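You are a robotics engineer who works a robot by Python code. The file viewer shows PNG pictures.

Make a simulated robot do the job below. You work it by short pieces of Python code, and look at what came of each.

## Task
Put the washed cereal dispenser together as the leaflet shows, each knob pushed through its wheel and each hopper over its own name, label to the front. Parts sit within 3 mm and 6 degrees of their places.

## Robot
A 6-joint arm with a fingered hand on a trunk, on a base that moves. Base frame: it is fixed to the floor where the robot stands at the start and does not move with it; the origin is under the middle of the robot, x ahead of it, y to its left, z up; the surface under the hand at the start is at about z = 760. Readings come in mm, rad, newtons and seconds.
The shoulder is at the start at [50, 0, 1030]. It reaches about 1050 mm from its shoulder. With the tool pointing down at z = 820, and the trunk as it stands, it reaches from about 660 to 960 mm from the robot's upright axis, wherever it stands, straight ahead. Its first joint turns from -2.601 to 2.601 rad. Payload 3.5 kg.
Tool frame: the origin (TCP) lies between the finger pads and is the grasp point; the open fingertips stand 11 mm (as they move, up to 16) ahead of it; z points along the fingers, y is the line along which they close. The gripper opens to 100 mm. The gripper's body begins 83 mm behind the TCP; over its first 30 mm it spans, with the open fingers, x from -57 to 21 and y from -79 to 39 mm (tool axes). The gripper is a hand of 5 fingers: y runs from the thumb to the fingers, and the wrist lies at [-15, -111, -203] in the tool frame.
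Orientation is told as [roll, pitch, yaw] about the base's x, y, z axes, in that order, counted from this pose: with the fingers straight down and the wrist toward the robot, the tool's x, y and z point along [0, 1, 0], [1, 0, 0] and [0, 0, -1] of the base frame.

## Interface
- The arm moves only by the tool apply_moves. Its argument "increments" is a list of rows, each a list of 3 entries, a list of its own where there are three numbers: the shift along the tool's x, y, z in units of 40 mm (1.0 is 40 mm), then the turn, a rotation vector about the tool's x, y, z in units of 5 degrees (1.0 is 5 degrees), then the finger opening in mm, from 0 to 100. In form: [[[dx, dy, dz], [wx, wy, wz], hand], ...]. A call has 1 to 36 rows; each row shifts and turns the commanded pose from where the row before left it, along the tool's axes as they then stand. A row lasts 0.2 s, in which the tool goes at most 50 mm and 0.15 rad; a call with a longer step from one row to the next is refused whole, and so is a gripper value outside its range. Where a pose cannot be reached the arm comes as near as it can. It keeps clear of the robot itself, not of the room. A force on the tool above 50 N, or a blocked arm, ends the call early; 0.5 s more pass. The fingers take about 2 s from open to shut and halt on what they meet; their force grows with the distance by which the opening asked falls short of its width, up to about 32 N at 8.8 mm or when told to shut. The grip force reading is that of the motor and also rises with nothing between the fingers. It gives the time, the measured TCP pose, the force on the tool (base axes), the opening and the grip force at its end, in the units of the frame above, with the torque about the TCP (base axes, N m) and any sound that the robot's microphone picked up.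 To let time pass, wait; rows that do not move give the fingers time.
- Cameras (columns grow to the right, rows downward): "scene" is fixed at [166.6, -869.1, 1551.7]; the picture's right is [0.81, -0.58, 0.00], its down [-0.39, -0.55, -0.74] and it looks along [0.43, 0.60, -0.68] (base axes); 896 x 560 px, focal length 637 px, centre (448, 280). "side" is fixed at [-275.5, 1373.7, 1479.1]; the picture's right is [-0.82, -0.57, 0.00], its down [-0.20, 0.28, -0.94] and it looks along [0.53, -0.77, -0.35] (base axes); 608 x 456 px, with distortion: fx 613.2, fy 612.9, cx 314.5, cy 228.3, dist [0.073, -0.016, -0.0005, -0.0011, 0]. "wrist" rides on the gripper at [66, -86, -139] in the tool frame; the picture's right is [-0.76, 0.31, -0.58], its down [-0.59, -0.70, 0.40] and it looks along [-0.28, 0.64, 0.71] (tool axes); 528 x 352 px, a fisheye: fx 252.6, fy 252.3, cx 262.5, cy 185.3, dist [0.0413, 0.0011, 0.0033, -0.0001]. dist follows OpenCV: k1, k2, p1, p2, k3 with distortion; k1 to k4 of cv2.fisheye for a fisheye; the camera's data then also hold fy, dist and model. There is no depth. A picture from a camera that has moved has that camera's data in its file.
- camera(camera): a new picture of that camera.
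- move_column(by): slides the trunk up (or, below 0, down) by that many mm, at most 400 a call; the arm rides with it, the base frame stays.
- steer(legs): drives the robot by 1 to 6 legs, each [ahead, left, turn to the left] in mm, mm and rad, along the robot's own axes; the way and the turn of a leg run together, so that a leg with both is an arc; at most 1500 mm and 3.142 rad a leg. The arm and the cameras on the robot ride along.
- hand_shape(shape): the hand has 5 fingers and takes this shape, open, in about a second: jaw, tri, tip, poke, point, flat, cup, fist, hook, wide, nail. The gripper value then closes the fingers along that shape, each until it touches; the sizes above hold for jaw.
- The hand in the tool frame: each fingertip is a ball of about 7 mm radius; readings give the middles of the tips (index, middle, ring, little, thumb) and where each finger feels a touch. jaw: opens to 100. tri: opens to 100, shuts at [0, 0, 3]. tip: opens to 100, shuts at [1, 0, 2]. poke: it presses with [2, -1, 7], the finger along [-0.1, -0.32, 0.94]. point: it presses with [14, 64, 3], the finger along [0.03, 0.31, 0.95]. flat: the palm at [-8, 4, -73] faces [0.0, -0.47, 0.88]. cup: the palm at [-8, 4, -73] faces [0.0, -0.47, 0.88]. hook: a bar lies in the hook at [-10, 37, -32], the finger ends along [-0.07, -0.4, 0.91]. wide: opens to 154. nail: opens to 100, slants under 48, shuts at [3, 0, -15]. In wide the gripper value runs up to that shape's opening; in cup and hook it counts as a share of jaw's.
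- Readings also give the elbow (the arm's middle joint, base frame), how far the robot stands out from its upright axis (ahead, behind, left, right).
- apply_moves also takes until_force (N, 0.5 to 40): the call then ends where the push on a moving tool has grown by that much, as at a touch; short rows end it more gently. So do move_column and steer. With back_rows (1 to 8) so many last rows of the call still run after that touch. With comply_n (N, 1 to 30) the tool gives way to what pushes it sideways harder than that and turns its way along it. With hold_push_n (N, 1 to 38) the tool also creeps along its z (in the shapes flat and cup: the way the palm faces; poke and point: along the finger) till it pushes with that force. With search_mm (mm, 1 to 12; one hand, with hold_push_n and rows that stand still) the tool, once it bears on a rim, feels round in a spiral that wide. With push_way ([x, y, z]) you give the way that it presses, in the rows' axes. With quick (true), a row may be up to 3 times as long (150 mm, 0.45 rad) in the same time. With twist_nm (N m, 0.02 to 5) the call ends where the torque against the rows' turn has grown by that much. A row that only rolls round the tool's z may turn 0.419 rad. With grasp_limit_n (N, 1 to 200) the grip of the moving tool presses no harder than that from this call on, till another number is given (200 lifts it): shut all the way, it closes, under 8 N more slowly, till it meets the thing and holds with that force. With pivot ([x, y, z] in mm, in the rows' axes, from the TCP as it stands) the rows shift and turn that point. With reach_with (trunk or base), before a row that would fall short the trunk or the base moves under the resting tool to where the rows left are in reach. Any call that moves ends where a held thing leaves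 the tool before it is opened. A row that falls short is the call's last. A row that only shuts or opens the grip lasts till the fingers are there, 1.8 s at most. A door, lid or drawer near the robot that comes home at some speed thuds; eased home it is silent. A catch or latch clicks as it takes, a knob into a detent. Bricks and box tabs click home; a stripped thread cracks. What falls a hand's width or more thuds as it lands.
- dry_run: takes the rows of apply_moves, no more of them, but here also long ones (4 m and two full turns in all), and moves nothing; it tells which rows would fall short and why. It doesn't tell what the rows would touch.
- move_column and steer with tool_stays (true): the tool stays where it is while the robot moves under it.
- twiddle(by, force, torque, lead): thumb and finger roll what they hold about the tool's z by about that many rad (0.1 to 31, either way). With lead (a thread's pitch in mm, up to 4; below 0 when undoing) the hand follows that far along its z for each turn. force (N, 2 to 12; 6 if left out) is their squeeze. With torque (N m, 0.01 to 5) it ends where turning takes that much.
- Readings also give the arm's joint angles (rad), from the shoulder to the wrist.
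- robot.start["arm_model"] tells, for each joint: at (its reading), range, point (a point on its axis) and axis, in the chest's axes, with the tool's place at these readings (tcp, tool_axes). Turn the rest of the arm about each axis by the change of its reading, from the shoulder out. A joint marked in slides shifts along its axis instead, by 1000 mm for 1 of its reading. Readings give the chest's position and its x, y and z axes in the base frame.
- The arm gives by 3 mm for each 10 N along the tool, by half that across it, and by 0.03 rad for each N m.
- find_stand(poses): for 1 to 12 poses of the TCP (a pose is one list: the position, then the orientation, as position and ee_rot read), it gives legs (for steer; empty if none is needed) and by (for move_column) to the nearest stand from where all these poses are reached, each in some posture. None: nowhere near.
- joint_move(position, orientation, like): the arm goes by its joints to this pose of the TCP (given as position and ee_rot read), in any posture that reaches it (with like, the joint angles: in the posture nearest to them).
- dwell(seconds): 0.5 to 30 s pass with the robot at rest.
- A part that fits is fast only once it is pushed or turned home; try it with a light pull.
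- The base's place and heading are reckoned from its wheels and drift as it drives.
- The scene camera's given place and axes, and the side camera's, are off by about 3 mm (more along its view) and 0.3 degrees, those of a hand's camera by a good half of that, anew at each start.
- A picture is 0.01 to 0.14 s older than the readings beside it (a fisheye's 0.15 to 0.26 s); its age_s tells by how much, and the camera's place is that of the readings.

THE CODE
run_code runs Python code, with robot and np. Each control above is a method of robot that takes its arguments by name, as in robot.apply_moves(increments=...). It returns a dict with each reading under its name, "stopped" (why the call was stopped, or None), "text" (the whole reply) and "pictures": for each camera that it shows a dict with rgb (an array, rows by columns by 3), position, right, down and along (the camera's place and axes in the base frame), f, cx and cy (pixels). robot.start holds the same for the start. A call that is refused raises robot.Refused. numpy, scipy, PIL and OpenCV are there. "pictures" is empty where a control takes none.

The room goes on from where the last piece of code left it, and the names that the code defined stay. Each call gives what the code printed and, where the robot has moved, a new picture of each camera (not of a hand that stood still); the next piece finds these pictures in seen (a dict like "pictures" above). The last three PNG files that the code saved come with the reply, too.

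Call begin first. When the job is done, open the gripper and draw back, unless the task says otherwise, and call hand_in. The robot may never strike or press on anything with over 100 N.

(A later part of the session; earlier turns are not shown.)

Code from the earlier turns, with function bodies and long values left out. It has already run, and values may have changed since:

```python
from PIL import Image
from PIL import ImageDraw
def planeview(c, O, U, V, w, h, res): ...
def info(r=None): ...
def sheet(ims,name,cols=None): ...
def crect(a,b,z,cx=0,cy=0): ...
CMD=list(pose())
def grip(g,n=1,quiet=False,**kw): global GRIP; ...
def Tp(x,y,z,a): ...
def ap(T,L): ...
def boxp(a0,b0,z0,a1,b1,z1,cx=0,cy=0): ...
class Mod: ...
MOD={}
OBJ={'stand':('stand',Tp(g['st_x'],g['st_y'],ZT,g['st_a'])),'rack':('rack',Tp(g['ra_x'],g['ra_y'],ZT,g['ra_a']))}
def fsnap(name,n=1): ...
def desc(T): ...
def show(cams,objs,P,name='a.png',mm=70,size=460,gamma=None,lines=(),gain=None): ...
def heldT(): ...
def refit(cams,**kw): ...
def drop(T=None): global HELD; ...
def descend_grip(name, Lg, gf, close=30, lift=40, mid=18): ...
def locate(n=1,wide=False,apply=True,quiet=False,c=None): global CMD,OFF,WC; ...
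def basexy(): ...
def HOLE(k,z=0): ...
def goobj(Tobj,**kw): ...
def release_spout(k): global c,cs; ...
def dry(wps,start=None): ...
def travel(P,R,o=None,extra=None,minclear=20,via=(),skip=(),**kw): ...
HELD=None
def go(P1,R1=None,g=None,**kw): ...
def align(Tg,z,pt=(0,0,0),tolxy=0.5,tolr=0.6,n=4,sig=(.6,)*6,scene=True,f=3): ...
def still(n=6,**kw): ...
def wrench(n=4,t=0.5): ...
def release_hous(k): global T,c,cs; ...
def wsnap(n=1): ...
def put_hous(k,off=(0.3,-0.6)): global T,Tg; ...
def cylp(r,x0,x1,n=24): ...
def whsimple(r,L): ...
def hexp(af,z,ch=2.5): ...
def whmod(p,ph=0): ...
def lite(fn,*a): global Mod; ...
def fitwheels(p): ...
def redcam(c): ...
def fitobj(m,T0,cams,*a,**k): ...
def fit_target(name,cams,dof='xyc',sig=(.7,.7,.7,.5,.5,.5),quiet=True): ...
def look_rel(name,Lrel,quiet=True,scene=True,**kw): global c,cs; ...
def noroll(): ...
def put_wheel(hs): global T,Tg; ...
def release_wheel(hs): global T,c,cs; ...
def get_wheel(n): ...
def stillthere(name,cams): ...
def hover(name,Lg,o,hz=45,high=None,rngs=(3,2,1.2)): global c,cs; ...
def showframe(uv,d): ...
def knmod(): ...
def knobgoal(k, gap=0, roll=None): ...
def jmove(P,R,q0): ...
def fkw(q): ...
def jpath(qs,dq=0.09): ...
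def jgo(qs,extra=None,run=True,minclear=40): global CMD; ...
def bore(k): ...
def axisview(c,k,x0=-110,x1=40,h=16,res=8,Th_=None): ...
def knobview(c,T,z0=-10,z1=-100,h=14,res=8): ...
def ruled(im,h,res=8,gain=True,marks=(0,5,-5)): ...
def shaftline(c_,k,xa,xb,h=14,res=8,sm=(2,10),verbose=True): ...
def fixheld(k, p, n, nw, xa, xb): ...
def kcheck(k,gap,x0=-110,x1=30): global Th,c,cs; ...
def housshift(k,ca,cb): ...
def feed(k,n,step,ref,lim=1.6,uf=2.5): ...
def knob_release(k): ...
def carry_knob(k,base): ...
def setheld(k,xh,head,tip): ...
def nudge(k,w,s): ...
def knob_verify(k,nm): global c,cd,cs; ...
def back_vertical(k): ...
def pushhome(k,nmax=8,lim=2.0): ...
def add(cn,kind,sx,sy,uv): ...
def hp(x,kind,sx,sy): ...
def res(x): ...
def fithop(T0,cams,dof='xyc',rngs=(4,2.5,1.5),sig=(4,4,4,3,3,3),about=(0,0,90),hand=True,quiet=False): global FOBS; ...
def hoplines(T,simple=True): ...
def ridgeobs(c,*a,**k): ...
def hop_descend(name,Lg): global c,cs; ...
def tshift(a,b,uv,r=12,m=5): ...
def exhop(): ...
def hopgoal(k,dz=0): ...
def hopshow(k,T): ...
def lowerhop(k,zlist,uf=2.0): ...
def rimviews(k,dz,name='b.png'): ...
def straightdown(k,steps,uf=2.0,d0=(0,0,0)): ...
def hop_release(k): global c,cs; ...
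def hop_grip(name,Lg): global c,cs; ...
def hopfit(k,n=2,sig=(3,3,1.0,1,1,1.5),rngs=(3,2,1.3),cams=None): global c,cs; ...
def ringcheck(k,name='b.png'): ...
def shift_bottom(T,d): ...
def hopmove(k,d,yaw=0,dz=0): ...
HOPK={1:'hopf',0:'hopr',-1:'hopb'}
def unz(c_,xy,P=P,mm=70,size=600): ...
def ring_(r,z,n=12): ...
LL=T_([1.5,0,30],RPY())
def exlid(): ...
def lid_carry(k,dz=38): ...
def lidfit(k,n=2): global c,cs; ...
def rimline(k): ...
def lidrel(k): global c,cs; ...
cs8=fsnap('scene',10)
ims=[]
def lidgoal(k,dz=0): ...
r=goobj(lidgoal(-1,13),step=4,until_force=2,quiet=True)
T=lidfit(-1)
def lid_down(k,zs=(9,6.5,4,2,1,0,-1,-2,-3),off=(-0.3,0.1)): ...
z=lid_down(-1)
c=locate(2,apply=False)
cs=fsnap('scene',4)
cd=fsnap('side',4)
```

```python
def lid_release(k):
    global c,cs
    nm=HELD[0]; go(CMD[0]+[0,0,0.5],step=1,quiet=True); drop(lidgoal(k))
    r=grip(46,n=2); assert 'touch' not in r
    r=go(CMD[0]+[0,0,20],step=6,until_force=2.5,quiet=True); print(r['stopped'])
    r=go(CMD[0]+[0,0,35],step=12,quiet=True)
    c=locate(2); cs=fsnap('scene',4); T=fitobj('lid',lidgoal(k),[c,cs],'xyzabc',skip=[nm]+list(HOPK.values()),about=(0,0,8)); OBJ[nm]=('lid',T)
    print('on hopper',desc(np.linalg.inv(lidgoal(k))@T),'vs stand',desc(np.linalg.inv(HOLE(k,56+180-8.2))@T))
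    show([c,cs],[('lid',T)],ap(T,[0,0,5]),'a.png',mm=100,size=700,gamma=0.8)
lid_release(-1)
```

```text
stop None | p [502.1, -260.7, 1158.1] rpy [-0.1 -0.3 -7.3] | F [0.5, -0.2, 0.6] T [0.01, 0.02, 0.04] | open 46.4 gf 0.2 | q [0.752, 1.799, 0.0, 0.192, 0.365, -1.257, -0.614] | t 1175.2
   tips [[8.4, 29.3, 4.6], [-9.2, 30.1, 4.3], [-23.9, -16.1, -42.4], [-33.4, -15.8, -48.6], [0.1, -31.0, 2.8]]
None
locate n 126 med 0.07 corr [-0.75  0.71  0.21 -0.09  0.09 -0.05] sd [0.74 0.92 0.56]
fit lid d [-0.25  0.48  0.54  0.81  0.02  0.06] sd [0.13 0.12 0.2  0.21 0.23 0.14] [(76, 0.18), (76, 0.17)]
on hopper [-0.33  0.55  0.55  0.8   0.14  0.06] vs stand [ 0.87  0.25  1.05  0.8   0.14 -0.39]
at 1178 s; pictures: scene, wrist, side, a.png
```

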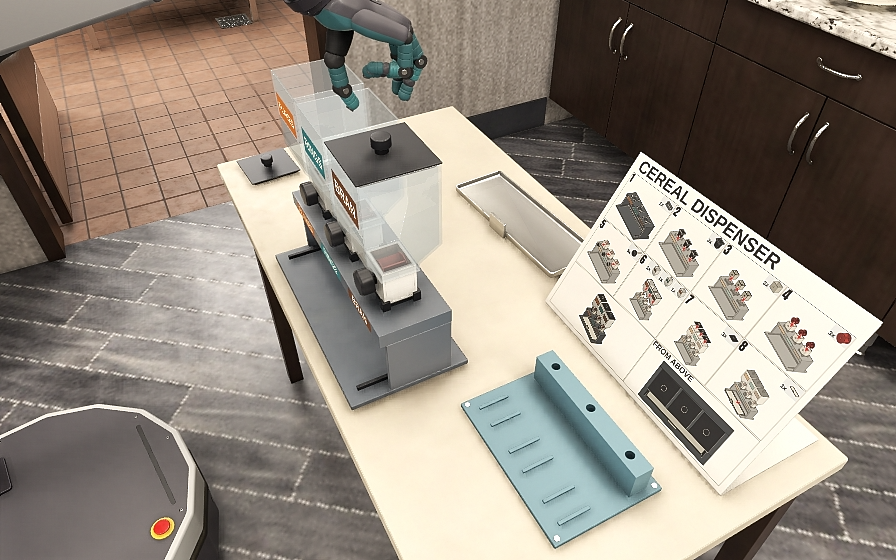

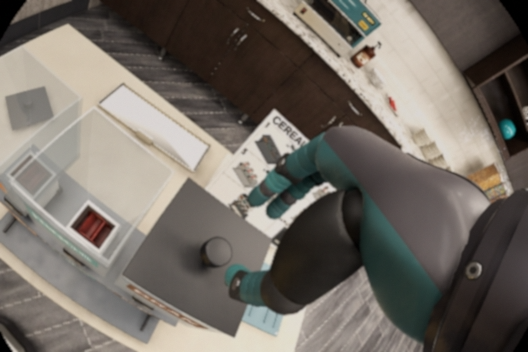

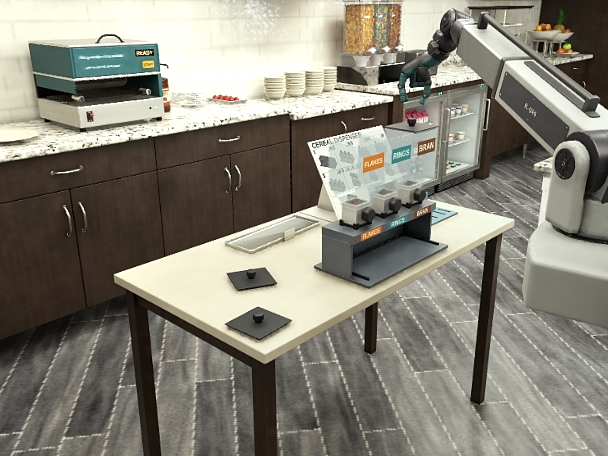

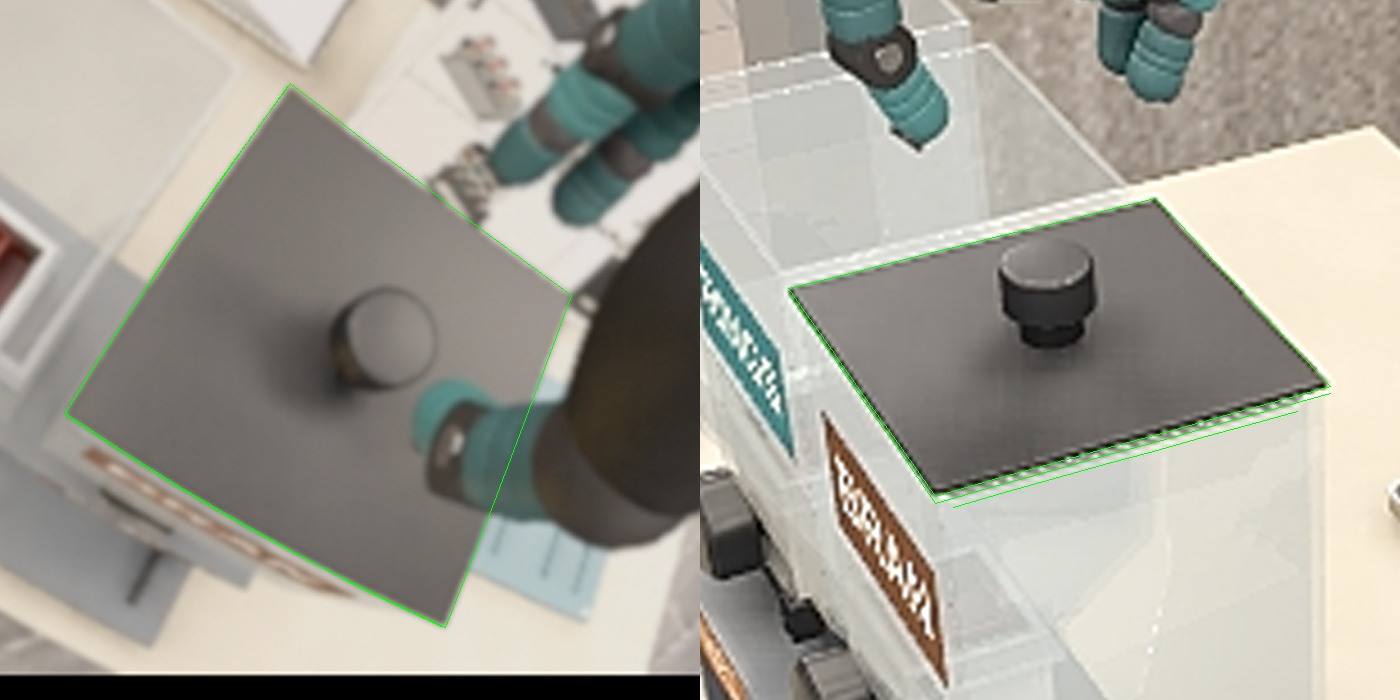

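```python
def lid_fetch(nm):
    global c,cs
    Tg=OBJ[nm][1]@LL; R=Tg[:3,:3]
    via=[(np.r_[CMD[0][:2],1240],CMD[1]),(np.array([600,260,1240.]),CMD[1]),(np.r_[Tg[:2,3]+[0,10],1000],R)]
    travel(Tg[:3,3]+[0,0,55],R,o=48,via=via,minclear=25)
    c=locate(2); cs=fsnap('scene',3); T=fitobj('lid',OBJ[nm][1],[c,cs],'xyc',skip=[nm]); OBJ[nm]=('lid',T); print(desc(T))
    ok=descend_grip(nm,LL,10,close=8,lift=25,mid=22); print(ok); assert ok
    c=locate(); cs=fsnap('scene',2); T=refit([c,cs],dof='xyzabc',about=(0,0,26),sig=(2,2,1,1.5,1.5,3)); print(desc(T)); print(HELD[2].round(2))
    show([c,cs],[('lid',T)],ap(T,[0,0,15]),'a.png',mm=90,size=650,gamma=0.6)
lid_fetch('li3')
```

```text
locate n 126 med 0.31 corr [ 1.6   0.17 -1.6   0.39 -0.05 -0.05] sd [0.26 0.28 0.47]
fit lid d [-0.06  0.18  0.    0.    0.    0.59] sd [0.13 0.13 0.15] [(75, 0.15), (14, 0.18)]
[735.62 208.31 760.45   0.     0.   -33.84]
clear (19.0, 'table', [8, 32, 4], array([737., 207., 790.]))
locate n 106 med 0.14 corr [-0.09 -1.5   0.98 -0.14  0.2  -0.01] sd [0.19 0.2  0.42]
fit lid d [-0.01  0.04  0.    0.    0.    0.06] sd [0.12 0.12 0.14] [(67, 0.13), (16, 0.16)]
score 66.75672794018097
stop None | p [733.5, 206.0, 790.3] rpy [ -0.3  -0.1 -33.7] | F [-0.8, 0.5, 0.5] T [0.01, -0.01, 0.0] | open 48.2 gf 0.0 | q [-0.087, 1.286, 0.0, 0.288, -0.553, -0.848, 0.983] | t 1190.1
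    err [ 1.69 -0.96 -0.15 -0.35  0.1  -0.09]
locate n 94 med 0.16 corr [ 0.54 -0.23 -0.98 -0.14  0.2  -0.09] sd [0.17 0.17 0.4 ]
stop None | p [733.9, 205.8, 790.4] rpy [ -0.3  -0.1 -33.7] | F [-0.3, -1.6, -0.4] T [0.0, -0.03, 0.0] | open 19.1 gf 9.8 | q [-0.086, 1.286, 0.0, 0.288, -0.555, -0.848, 0.983] | t 1192.3
    touch: [[6.1, 10.7, 4.0], [-6.1, 10.9, 4.6], -, -, [0.8, -12.6, 2.9]]
   tips [[9.1, 15.2, 3.7], [-8.9, 15.1, 4.3], [-22.9, -19.2, -48.2], [-31.3, -17.7, -57.3], [0.1, -17.9, 1.8]]
stop None | p [733.6, 206.8, 815.4] rpy [ -0.3  -0.1 -33.7] | F [0.1, 0.7, -0.7] T [-0.01, 0.03, 0.03] | open 19.3 gf 10.0 | q [-0.087, 1.318, 0.0, 0.283, -0.541, -0.874, 0.96] | t 1193.9
    touch: [[6.7, 11.1, 3.7], [-6.1, 11.3, 4.4], -, -, [1.4, -12.6, 3.3]]
    err [ 1.09  0.44  0.93 -0.21 -0.11  0.03]
True
locate n 38 med 0.09 corr [-0.01  0.8  -0.03 -0.07  0.03 -0.04] sd [1.07 0.75 0.59]
fit lid d [ 2.56 -0.95 -0.12  0.2   0.63 -0.76] sd [0.17 0.21 0.46 0.95 0.31 0.16] [(64, 0.2), (0, 0)]
[737.87 208.27 785.3   -0.27   0.62 -34.58]
[[-0.01  1.   -0.    0.56]
 [ 1.    0.01  0.01  0.33]
 [ 0.01 -0.   -1.   29.13]
 [ 0.    0.    0.    1.  ]]
at 1194 s; pictures: scene, wrist, side, a.png
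```

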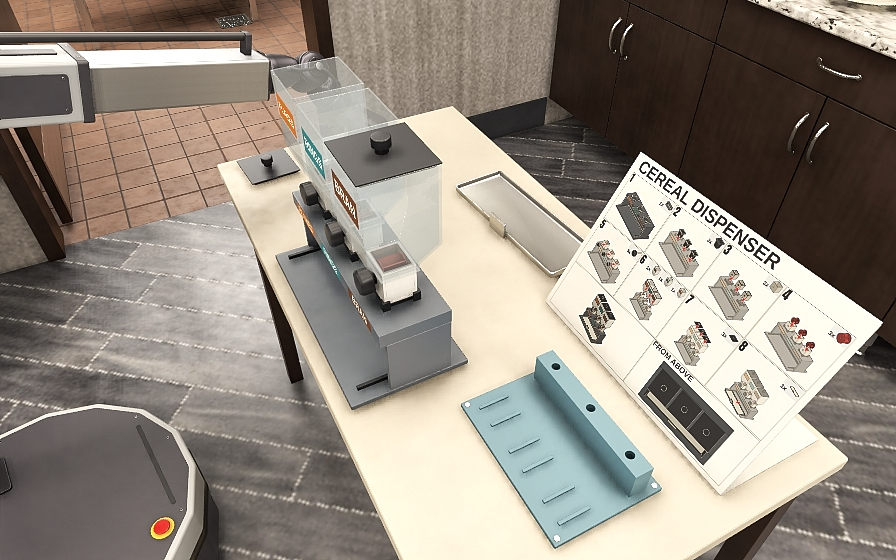

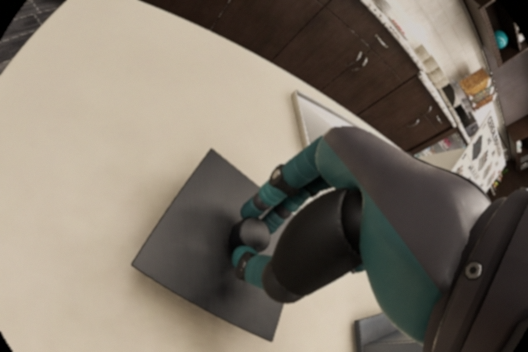

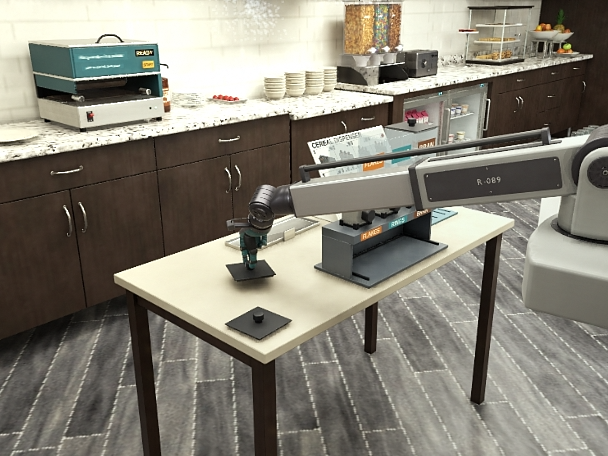

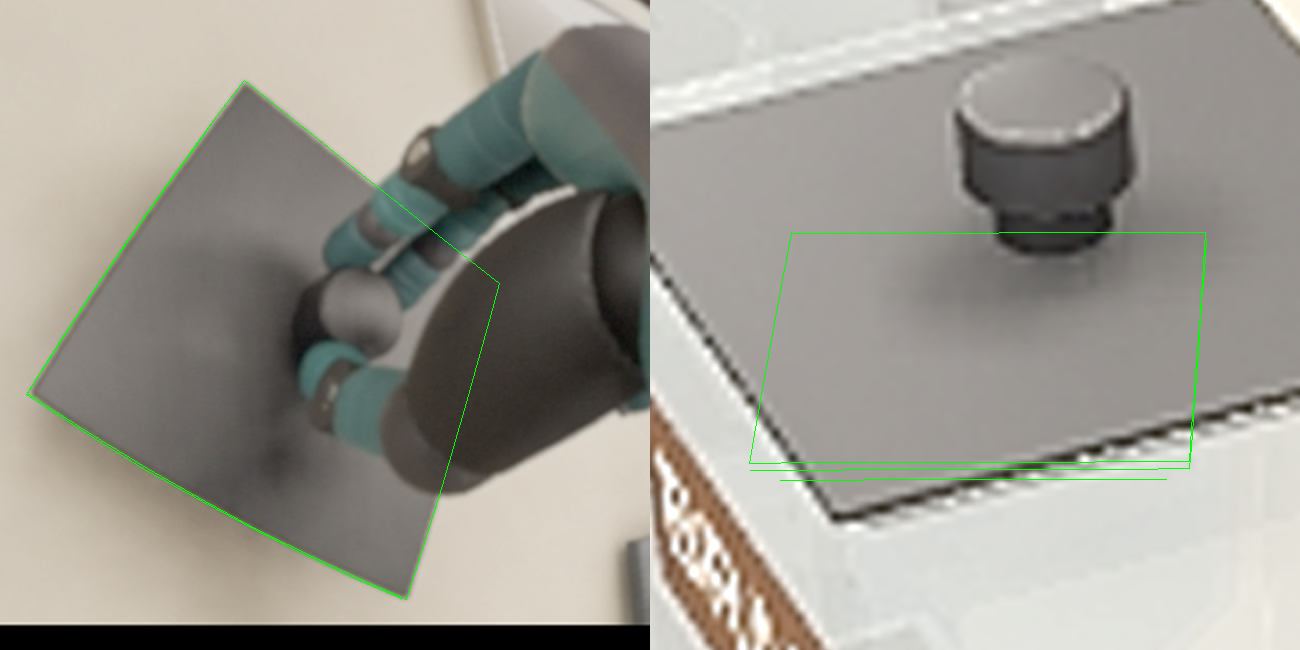

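```python
print(info())
print(HELD[0:2], basexy())
```

```text
stop None | p [733.6, 206.8, 815.0] rpy [ -0.3  -0.1 -33.7] | F [0.3, 0.2, -0.8] T [-0.02, 0.02, 0.02] | open 19.3 gf 10.1 | q [-0.087, 1.318, 0.0, 0.283, -0.541, -0.874, 0.962] | t 1194.4
    touch: [[7.4, 10.9, 3.5], [-6.5, 11.5, 4.0], -, -, [1.5, -11.9, 2.6]]
None
['li3', 'lid'] [-146.49  174.09    1.44]
at 1194 s; pictures: none, as the robot has not moved
```

```python
k=0
lid_carry(k)
c=locate(wide=True)
T=lidfit(k)
show([c,cs],[('lid',T)],ap(lidgoal(k),[0,0,15]),'a.png',mm=110,size=800,lines=rimline(k))
```

```text
(27.8, 'hopr', [-50, -51, 23], array([ 522., -138., 1197.]))
[[6.0, 9.6, 3.8], [-7.4, 9.9, 2.8], None, None, [-0.8, -13.3, 2.7]]
locate n 117 med 0.12 corr [-4.04  0.66 -1.12 -0.02 -0.1  -0.19] sd [0.86 1.22 0.61]
locate n 114 med 0.1 corr [-0.09 -0.01 -0.16  0.   -0.01  0.01] sd [0.71 0.86 0.61]
fit lid d [-0.67 -1.27  0.64  1.07 -0.71 -0.24] sd [0.15 0.12 0.28 0.32 0.3  0.14] [(59, 0.2), (70, 0.27)]
lid in goal frame [-4.36 -0.77 37.37  1.16 -0.66 -0.43] in tool [-0.3  0.1 28.5]
at 1206 s; pictures: scene, wrist, side, a.png
```

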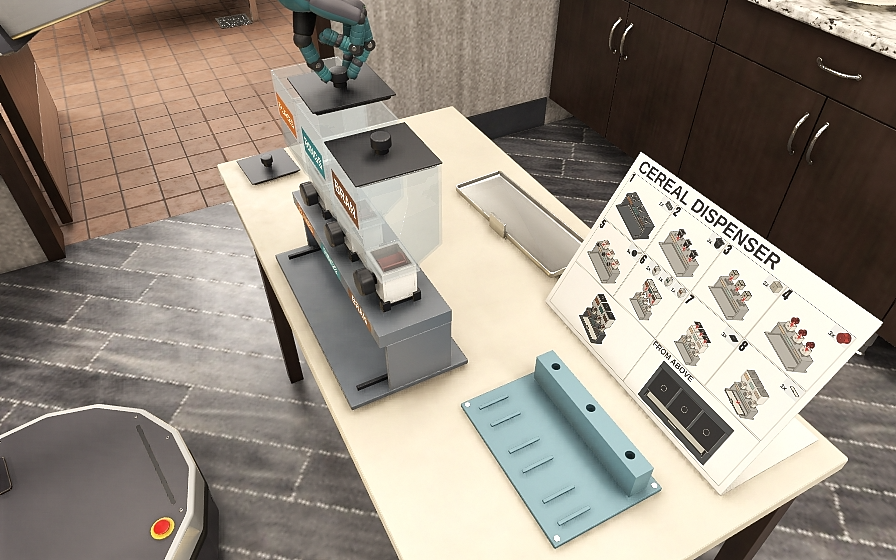

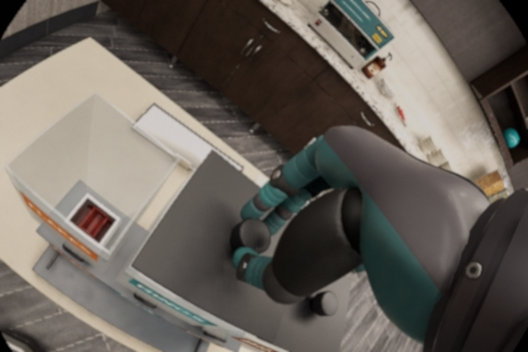

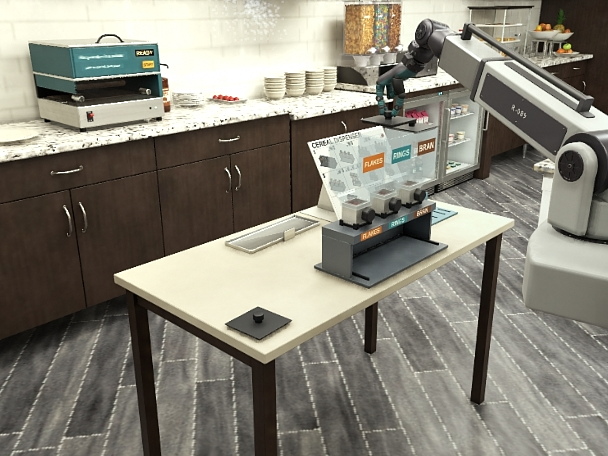

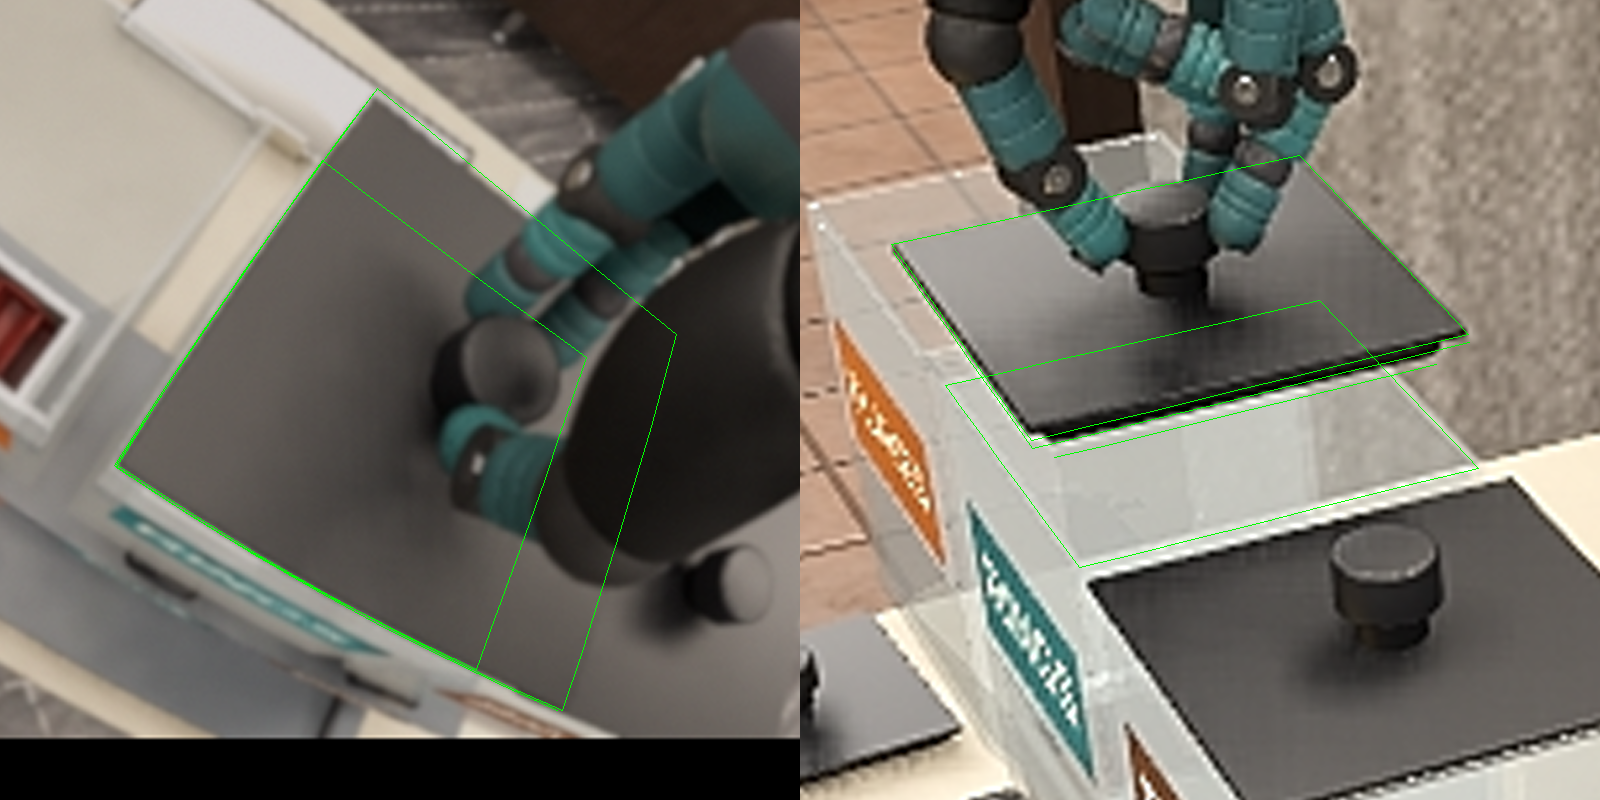

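```python
r=goobj(lidgoal(k,24),step=5,until_force=2,quiet=True); print(r['stopped'])
T=lidfit(k)
r=goobj(lidgoal(k,13),step=4,until_force=2,quiet=True); print(r['stopped'])
T=lidfit(k)
show([c,cs],[('lid',T)],ap(lidgoal(k),[0,0,5]),'a.png',mm=100,size=800,lines=rimline(k))
```

```text
None
locate n 110 med 0.11 corr [ 1.05 -0.07 -0.36  0.29 -0.27  0.05] sd [0.7  0.92 0.62]
fit lid d [-0.09  0.06 -0.06 -0.12  0.78 -0.02] sd [0.15 0.12 0.27 0.31 0.31 0.15] [(59, 0.24), (70, 0.31)]
lid in goal frame [ 0.73  0.19 23.57  0.1   0.53  0.03] in tool [-0.3 -0.3 28.5]
None
locate n 112 med 0.1 corr [ 0.12 -0.37 -0.18 -0.11  0.05  0.03] sd [0.68 0.86 0.62]
fit lid d [ 0.19  0.08 -0.03  0.11 -0.58 -0.05] sd [0.14 0.12 0.27 0.3  0.35 0.14] [(59, 0.22), (71, 0.29)]
lid in goal frame [ 0.59 -0.22 12.79  0.07 -0.52 -0.02] in tool [-0.1  0.1 28.6]
at 1209 s; pictures: scene, wrist, side, a.png
```

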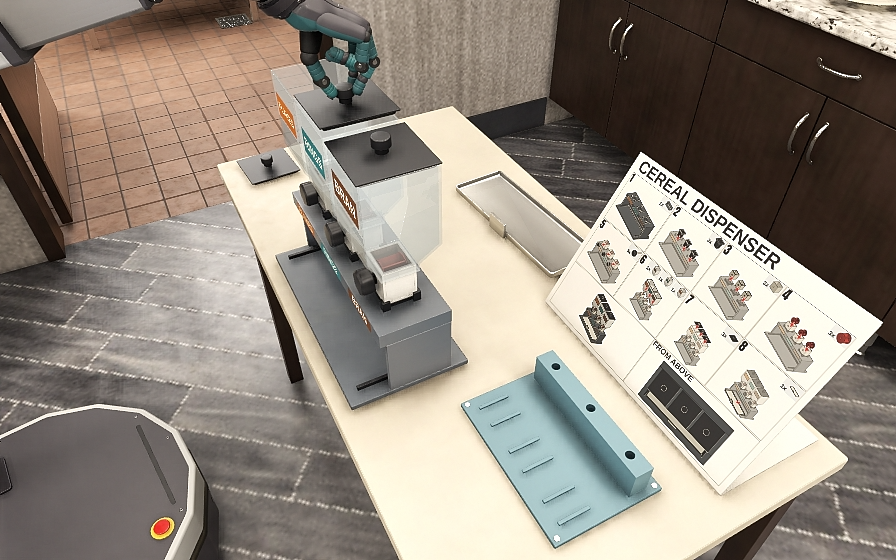

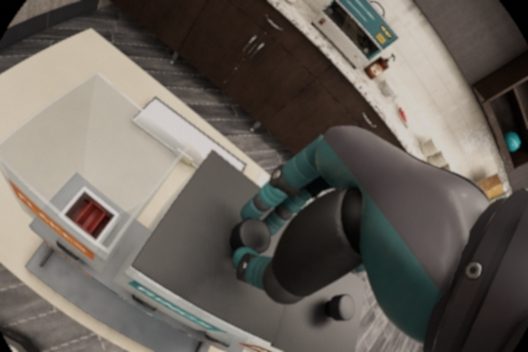

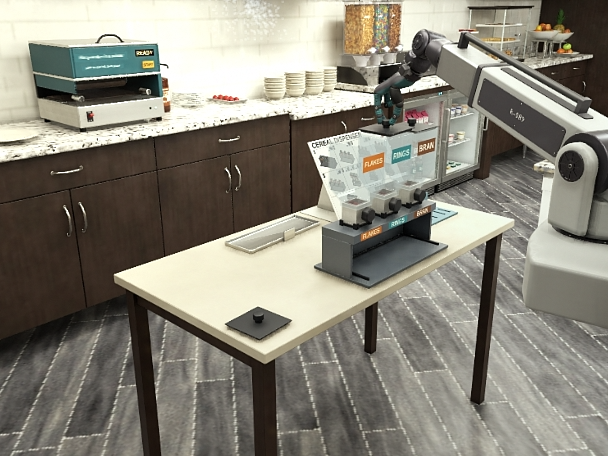

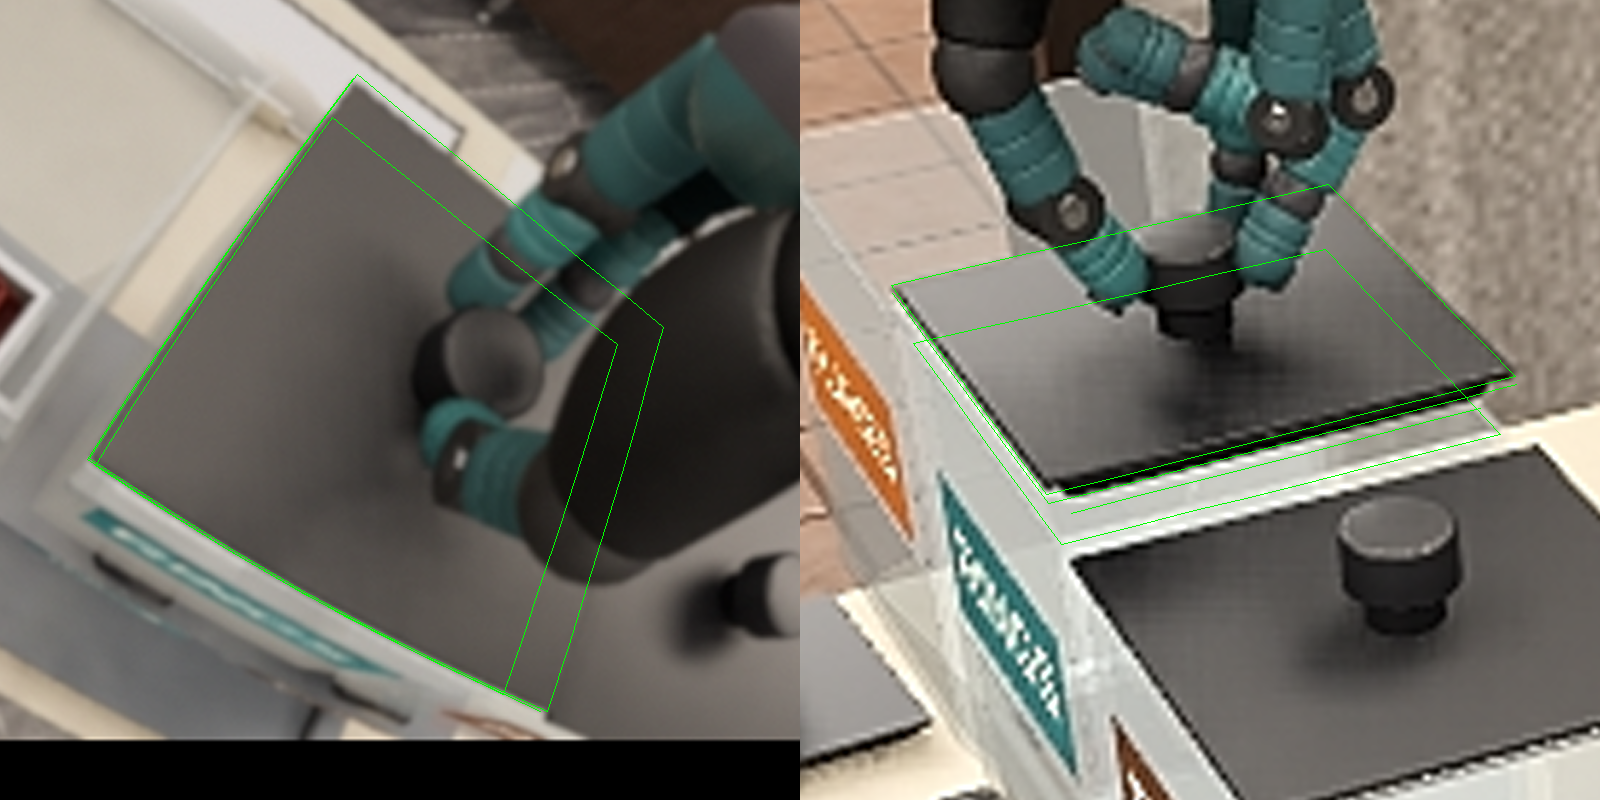

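```python
dz=lid_down(k,off=(-0.4,0.1)); print(dz)
T=lidfit(k)
show([c,cs],[('lid',T)],ap(lidgoal(k),[0,0,5]),'a.png',mm=100,size=800,lines=rimline(k))
```

```text
F0 [ 0.02 -0.2  -0.67]
9 F [-0.1  0.   0.3] T [0.02 0.01 0.01] False
6.5 F [-0.3  0.  -0.3] T [-0.    0.02 -0.  ] False
4 F [ 0.1  0.5 -0.1] T [-0.01 -0.02 -0.01] False
2 F [-0.1  0.3  0.8] T [ 0.   -0.    0.01] False
1 F [ 0.4  0.3 -0.2] T [0.02 0.01 0.01] False
0 F [-0.2 -0.3  1.8] T [0.01 0.01 0.  ] False
0
locate n 113 med 0.09 corr [-1.05 -0.28  0.66 -0.08  0.12  0.01] sd [0.67 0.85 0.61]
fit lid d [ 0.08  0.42  0.02  0.28 -0.42  0.07] sd [0.13 0.12 0.24 0.29 0.26 0.14] [(65, 0.21), (88, 0.37)]
lid in goal frame [-1.25  0.21  0.68  0.24 -0.28  0.08] in tool [ 0.4  0.3 28.5]
at 1228 s; pictures: scene, wrist, side, a.png
```

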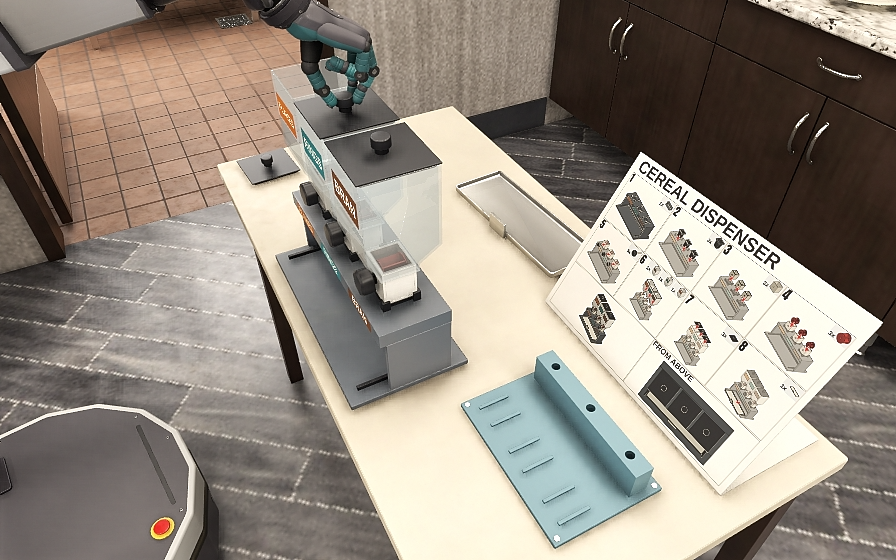

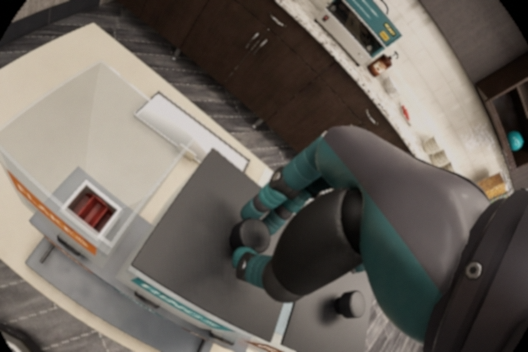

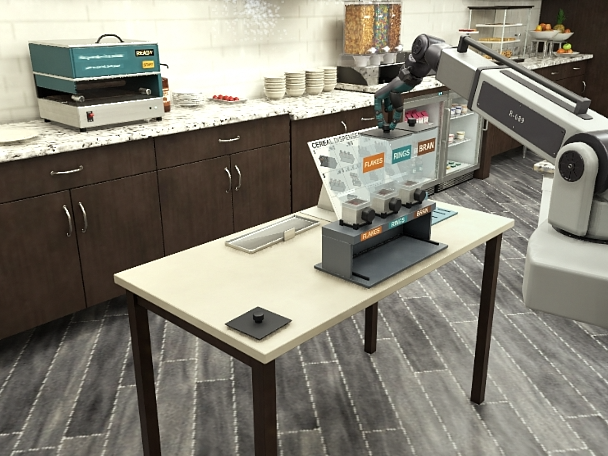

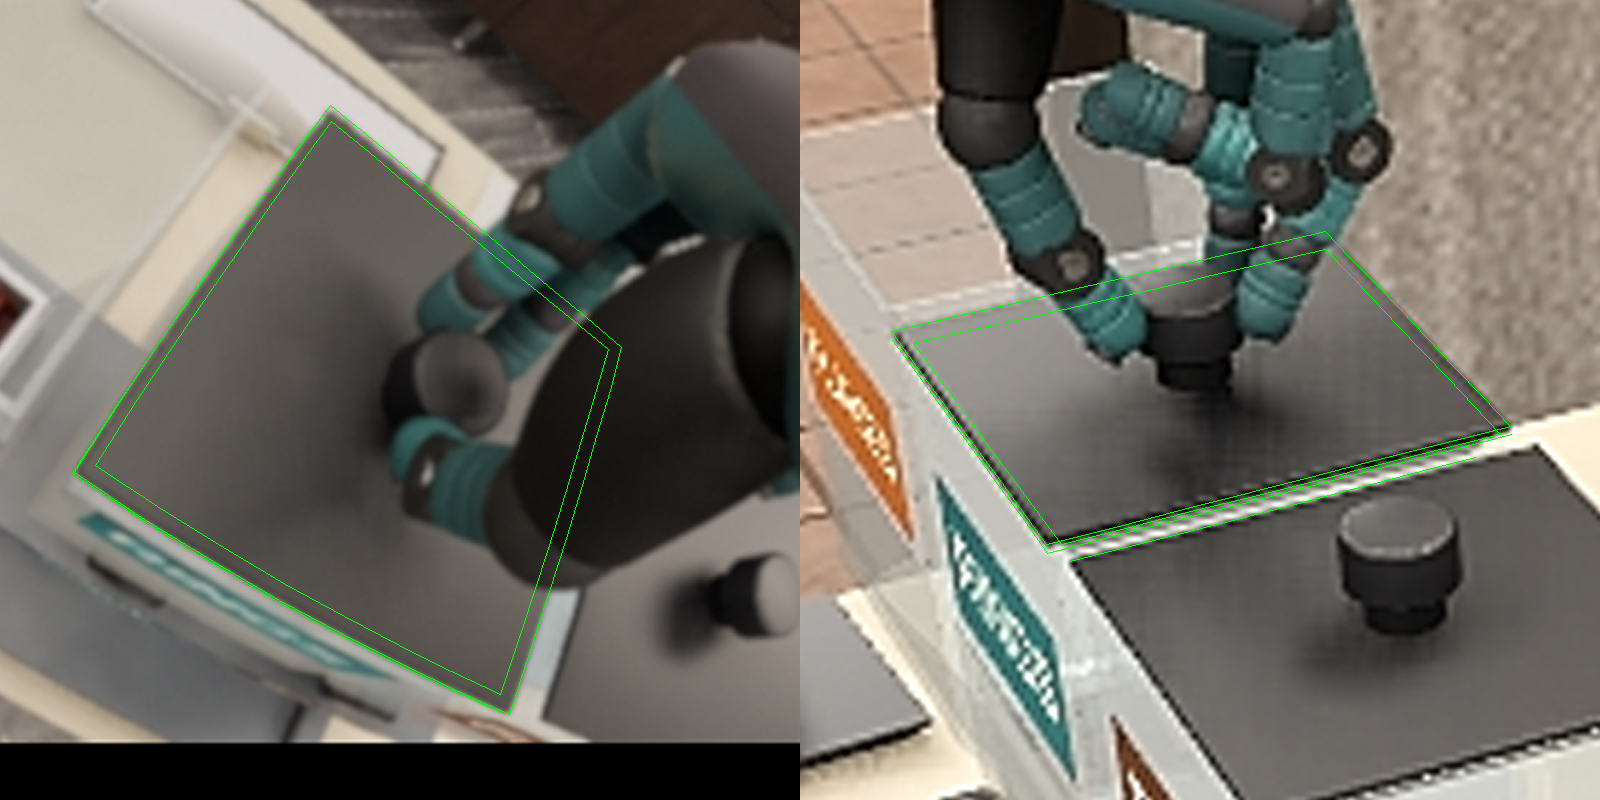

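```python
r=goobj(lidgoal(k,0.8)@Tp(-0.3,0,0,0),step=1,quiet=True,until_force=2.5); print(r['stopped'])
T=lidfit(k)
lid_release(k)
```

```text
None
locate n 111 med 0.09 corr [ 0.65 -0.31 -0.08  0.17 -0.3   0.08] sd [0.68 0.88 0.61]
fit lid d [-0.05  0.26  0.05 -0.08  0.16 -0.34] sd [0.13 0.11 0.24 0.28 0.27 0.14] [(64, 0.24), (89, 0.32)]
lid in goal frame [ 0.37  0.1   0.77  0.11 -0.13 -0.26] in tool [ 0.7  0.2 28.5]
stop None | p [519.5, -139.3, 1159.4] rpy [-1.3 -0.1 -7. ] | F [0.2, 0.0, -0.2] T [0.01, -0.01, -0.02] | open 46.2 gf 0.0 | q [0.572, 1.826, 0.0, 0.134, 0.25, -1.225, -0.445] | t 1231.7
   tips [[9.3, 30.1, 4.1], [-9.0, 29.9, 3.6], [-22.6, -17.1, -41.2], [-33.3, -15.7, -48.6], [-1.1, -31.1, 3.2]]
None
locate n 114 med 0.09 corr [-0.7  -0.17  0.78  0.03  0.05 -0.01] sd [0.73 0.91 0.61]
fit lid d [ 0.28 -0.29  0.84  0.61 -0.   -0.41] sd [0.13 0.13 0.2  0.22 0.24 0.15] [(74, 0.17), (97, 0.29)]
on hopper [ 0.3  -0.16  0.84  0.61  0.09 -0.41] vs stand [ 1.2  -1.06  1.34  0.61  0.09 -0.51]
at 1234 s; pictures: scene, wrist, side, a.png
```

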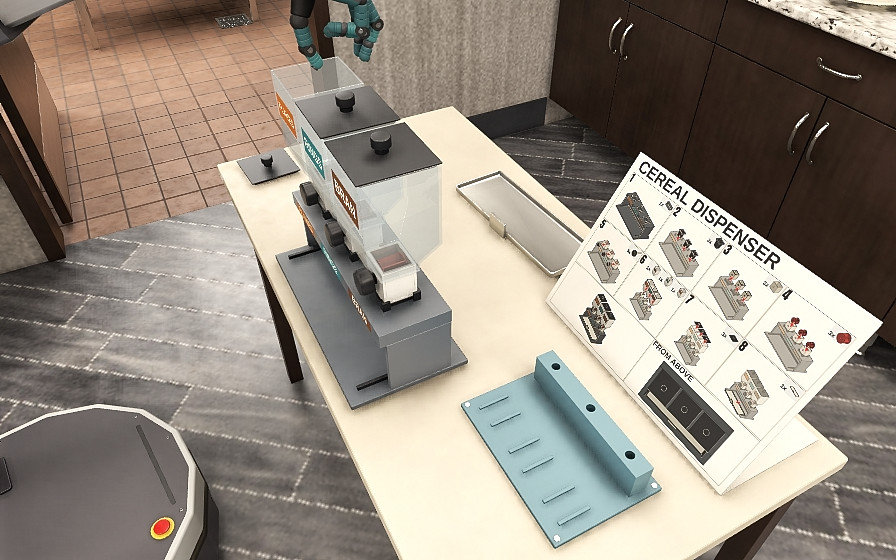

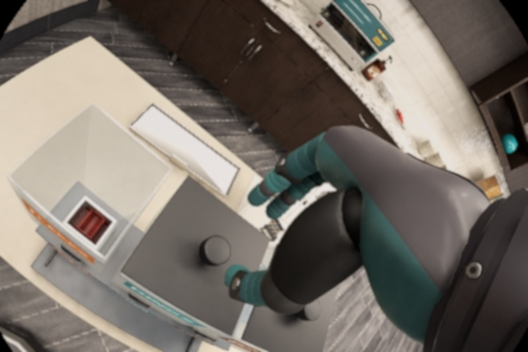

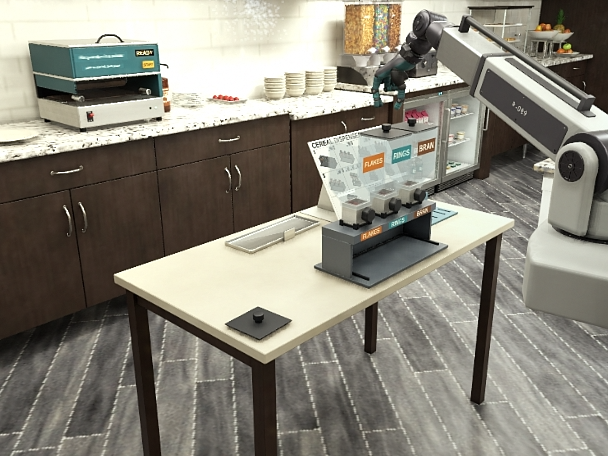

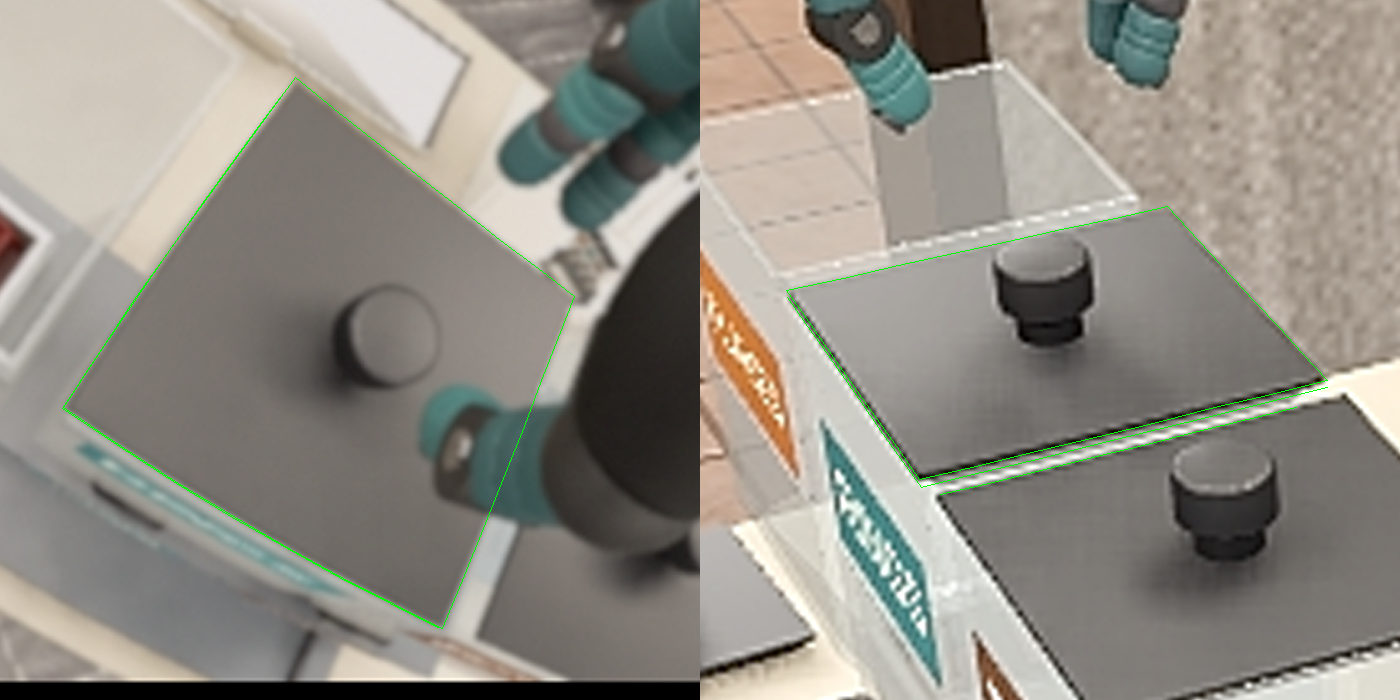

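```python
print(desc(OBJ['li1'][1]))
lid_fetch('li1')
```

```text
[561.72 388.63 760.45   0.     0.    -3.94]
locate n 140 med 0.31 corr [-1.82 -1.27 -4.32 -0.32  0.04 -0.39] sd [0.23 0.27 0.47]
fit lid d [-0.13 -0.39  0.    0.    0.   -0.32] sd [0.12 0.13 0.15] [(75, 0.09), (98, 0.21)]
[561.6  388.24 760.45   0.     0.    -4.25]
clear (19.0, 'table', [8, 32, 4], array([563., 388., 790.]))
locate n 134 med 0.21 corr [ 0.72  0.33 -0.72 -0.3   0.01 -0.06] sd [0.19 0.2  0.45]
fit lid d [-0.11 -0.22  0.    0.    0.   -0.  ] sd [0.12 0.11 0.14] [(66, 0.13), (91, 0.2)]
score 128.40904796612426
stop None | p [560.6, 386.4, 791.2] rpy [ 0.3  0.  -3.8] | F [0.4, -0.3, -1.4] T [-0.01, -0.01, -0.02] | open 47.8 gf 0.0 | q [-0.33, 1.22, 0.0, 0.143, -0.408, -0.656, 0.679] | t 1245.5
    err [ 2.44  0.57  0.75  0.34 -0.03  0.15]
locate n 133 med 0.23 corr [ 0.69  0.52  0.24  0.21  0.12 -0.01] sd [0.17 0.15 0.45]
stop None | p [560.2, 385.9, 791.6] rpy [ 0.2  0.1 -3.8] | F [0.0, 1.1, -0.6] T [-0.04, -0.05, 0.01] | open 16.5 gf 9.8 | q [-0.328, 1.22, 0.0, 0.141, -0.408, -0.656, 0.679] | t 1247.7
    touch: [[7.5, 9.3, 4.2], [-7.2, 10.6, 3.8], -, -, [-0.2, -12.7, 3.6]]
   tips [[8.9, 14.2, 4.3], [-8.9, 14.3, 3.6], [-23.4, -19.6, -47.5], [-30.8, -18.1, -56.5], [0.3, -18.0, 3.4]]
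stop None | p [558.0, 386.8, 818.7] rpy [ 0.2  0.1 -3.8] | F [0.6, -0.2, -0.2] T [0.0, 0.0, -0.01] | open 16.8 gf 10.0 | q [-0.33, 1.258, 0.0, 0.133, -0.391, -0.693, 0.656] | t 1249.1
    touch: [[7.1, 8.8, 4.0], [-7.2, 10.3, 4.1], -, -, [0.5, -13.5, 3.6]]
    err [-1.44  0.56  3.    0.02 -0.08  0.1 ]
True
locate n 69 med 0.09 corr [-1.05 -0.2   1.01  0.08  0.03  0.08] sd [0.54 0.26 0.64]
fit lid d [ 1.95 -0.13 -0.2   0.06  0.4   1.28] sd [0.14 0.14 0.32 0.41 0.33 0.15] [(65, 0.18), (90, 0.26)]
[562.18 387.75 786.26   0.12   0.44  -2.89]
[[ 0.02  1.    0.   -0.66]
 [ 1.   -0.02  0.   -0.3 ]
 [ 0.    0.   -1.   30.44]
 [ 0.    0.    0.    1.  ]]
at 1250 s; pictures: scene, wrist, side, a.png
```

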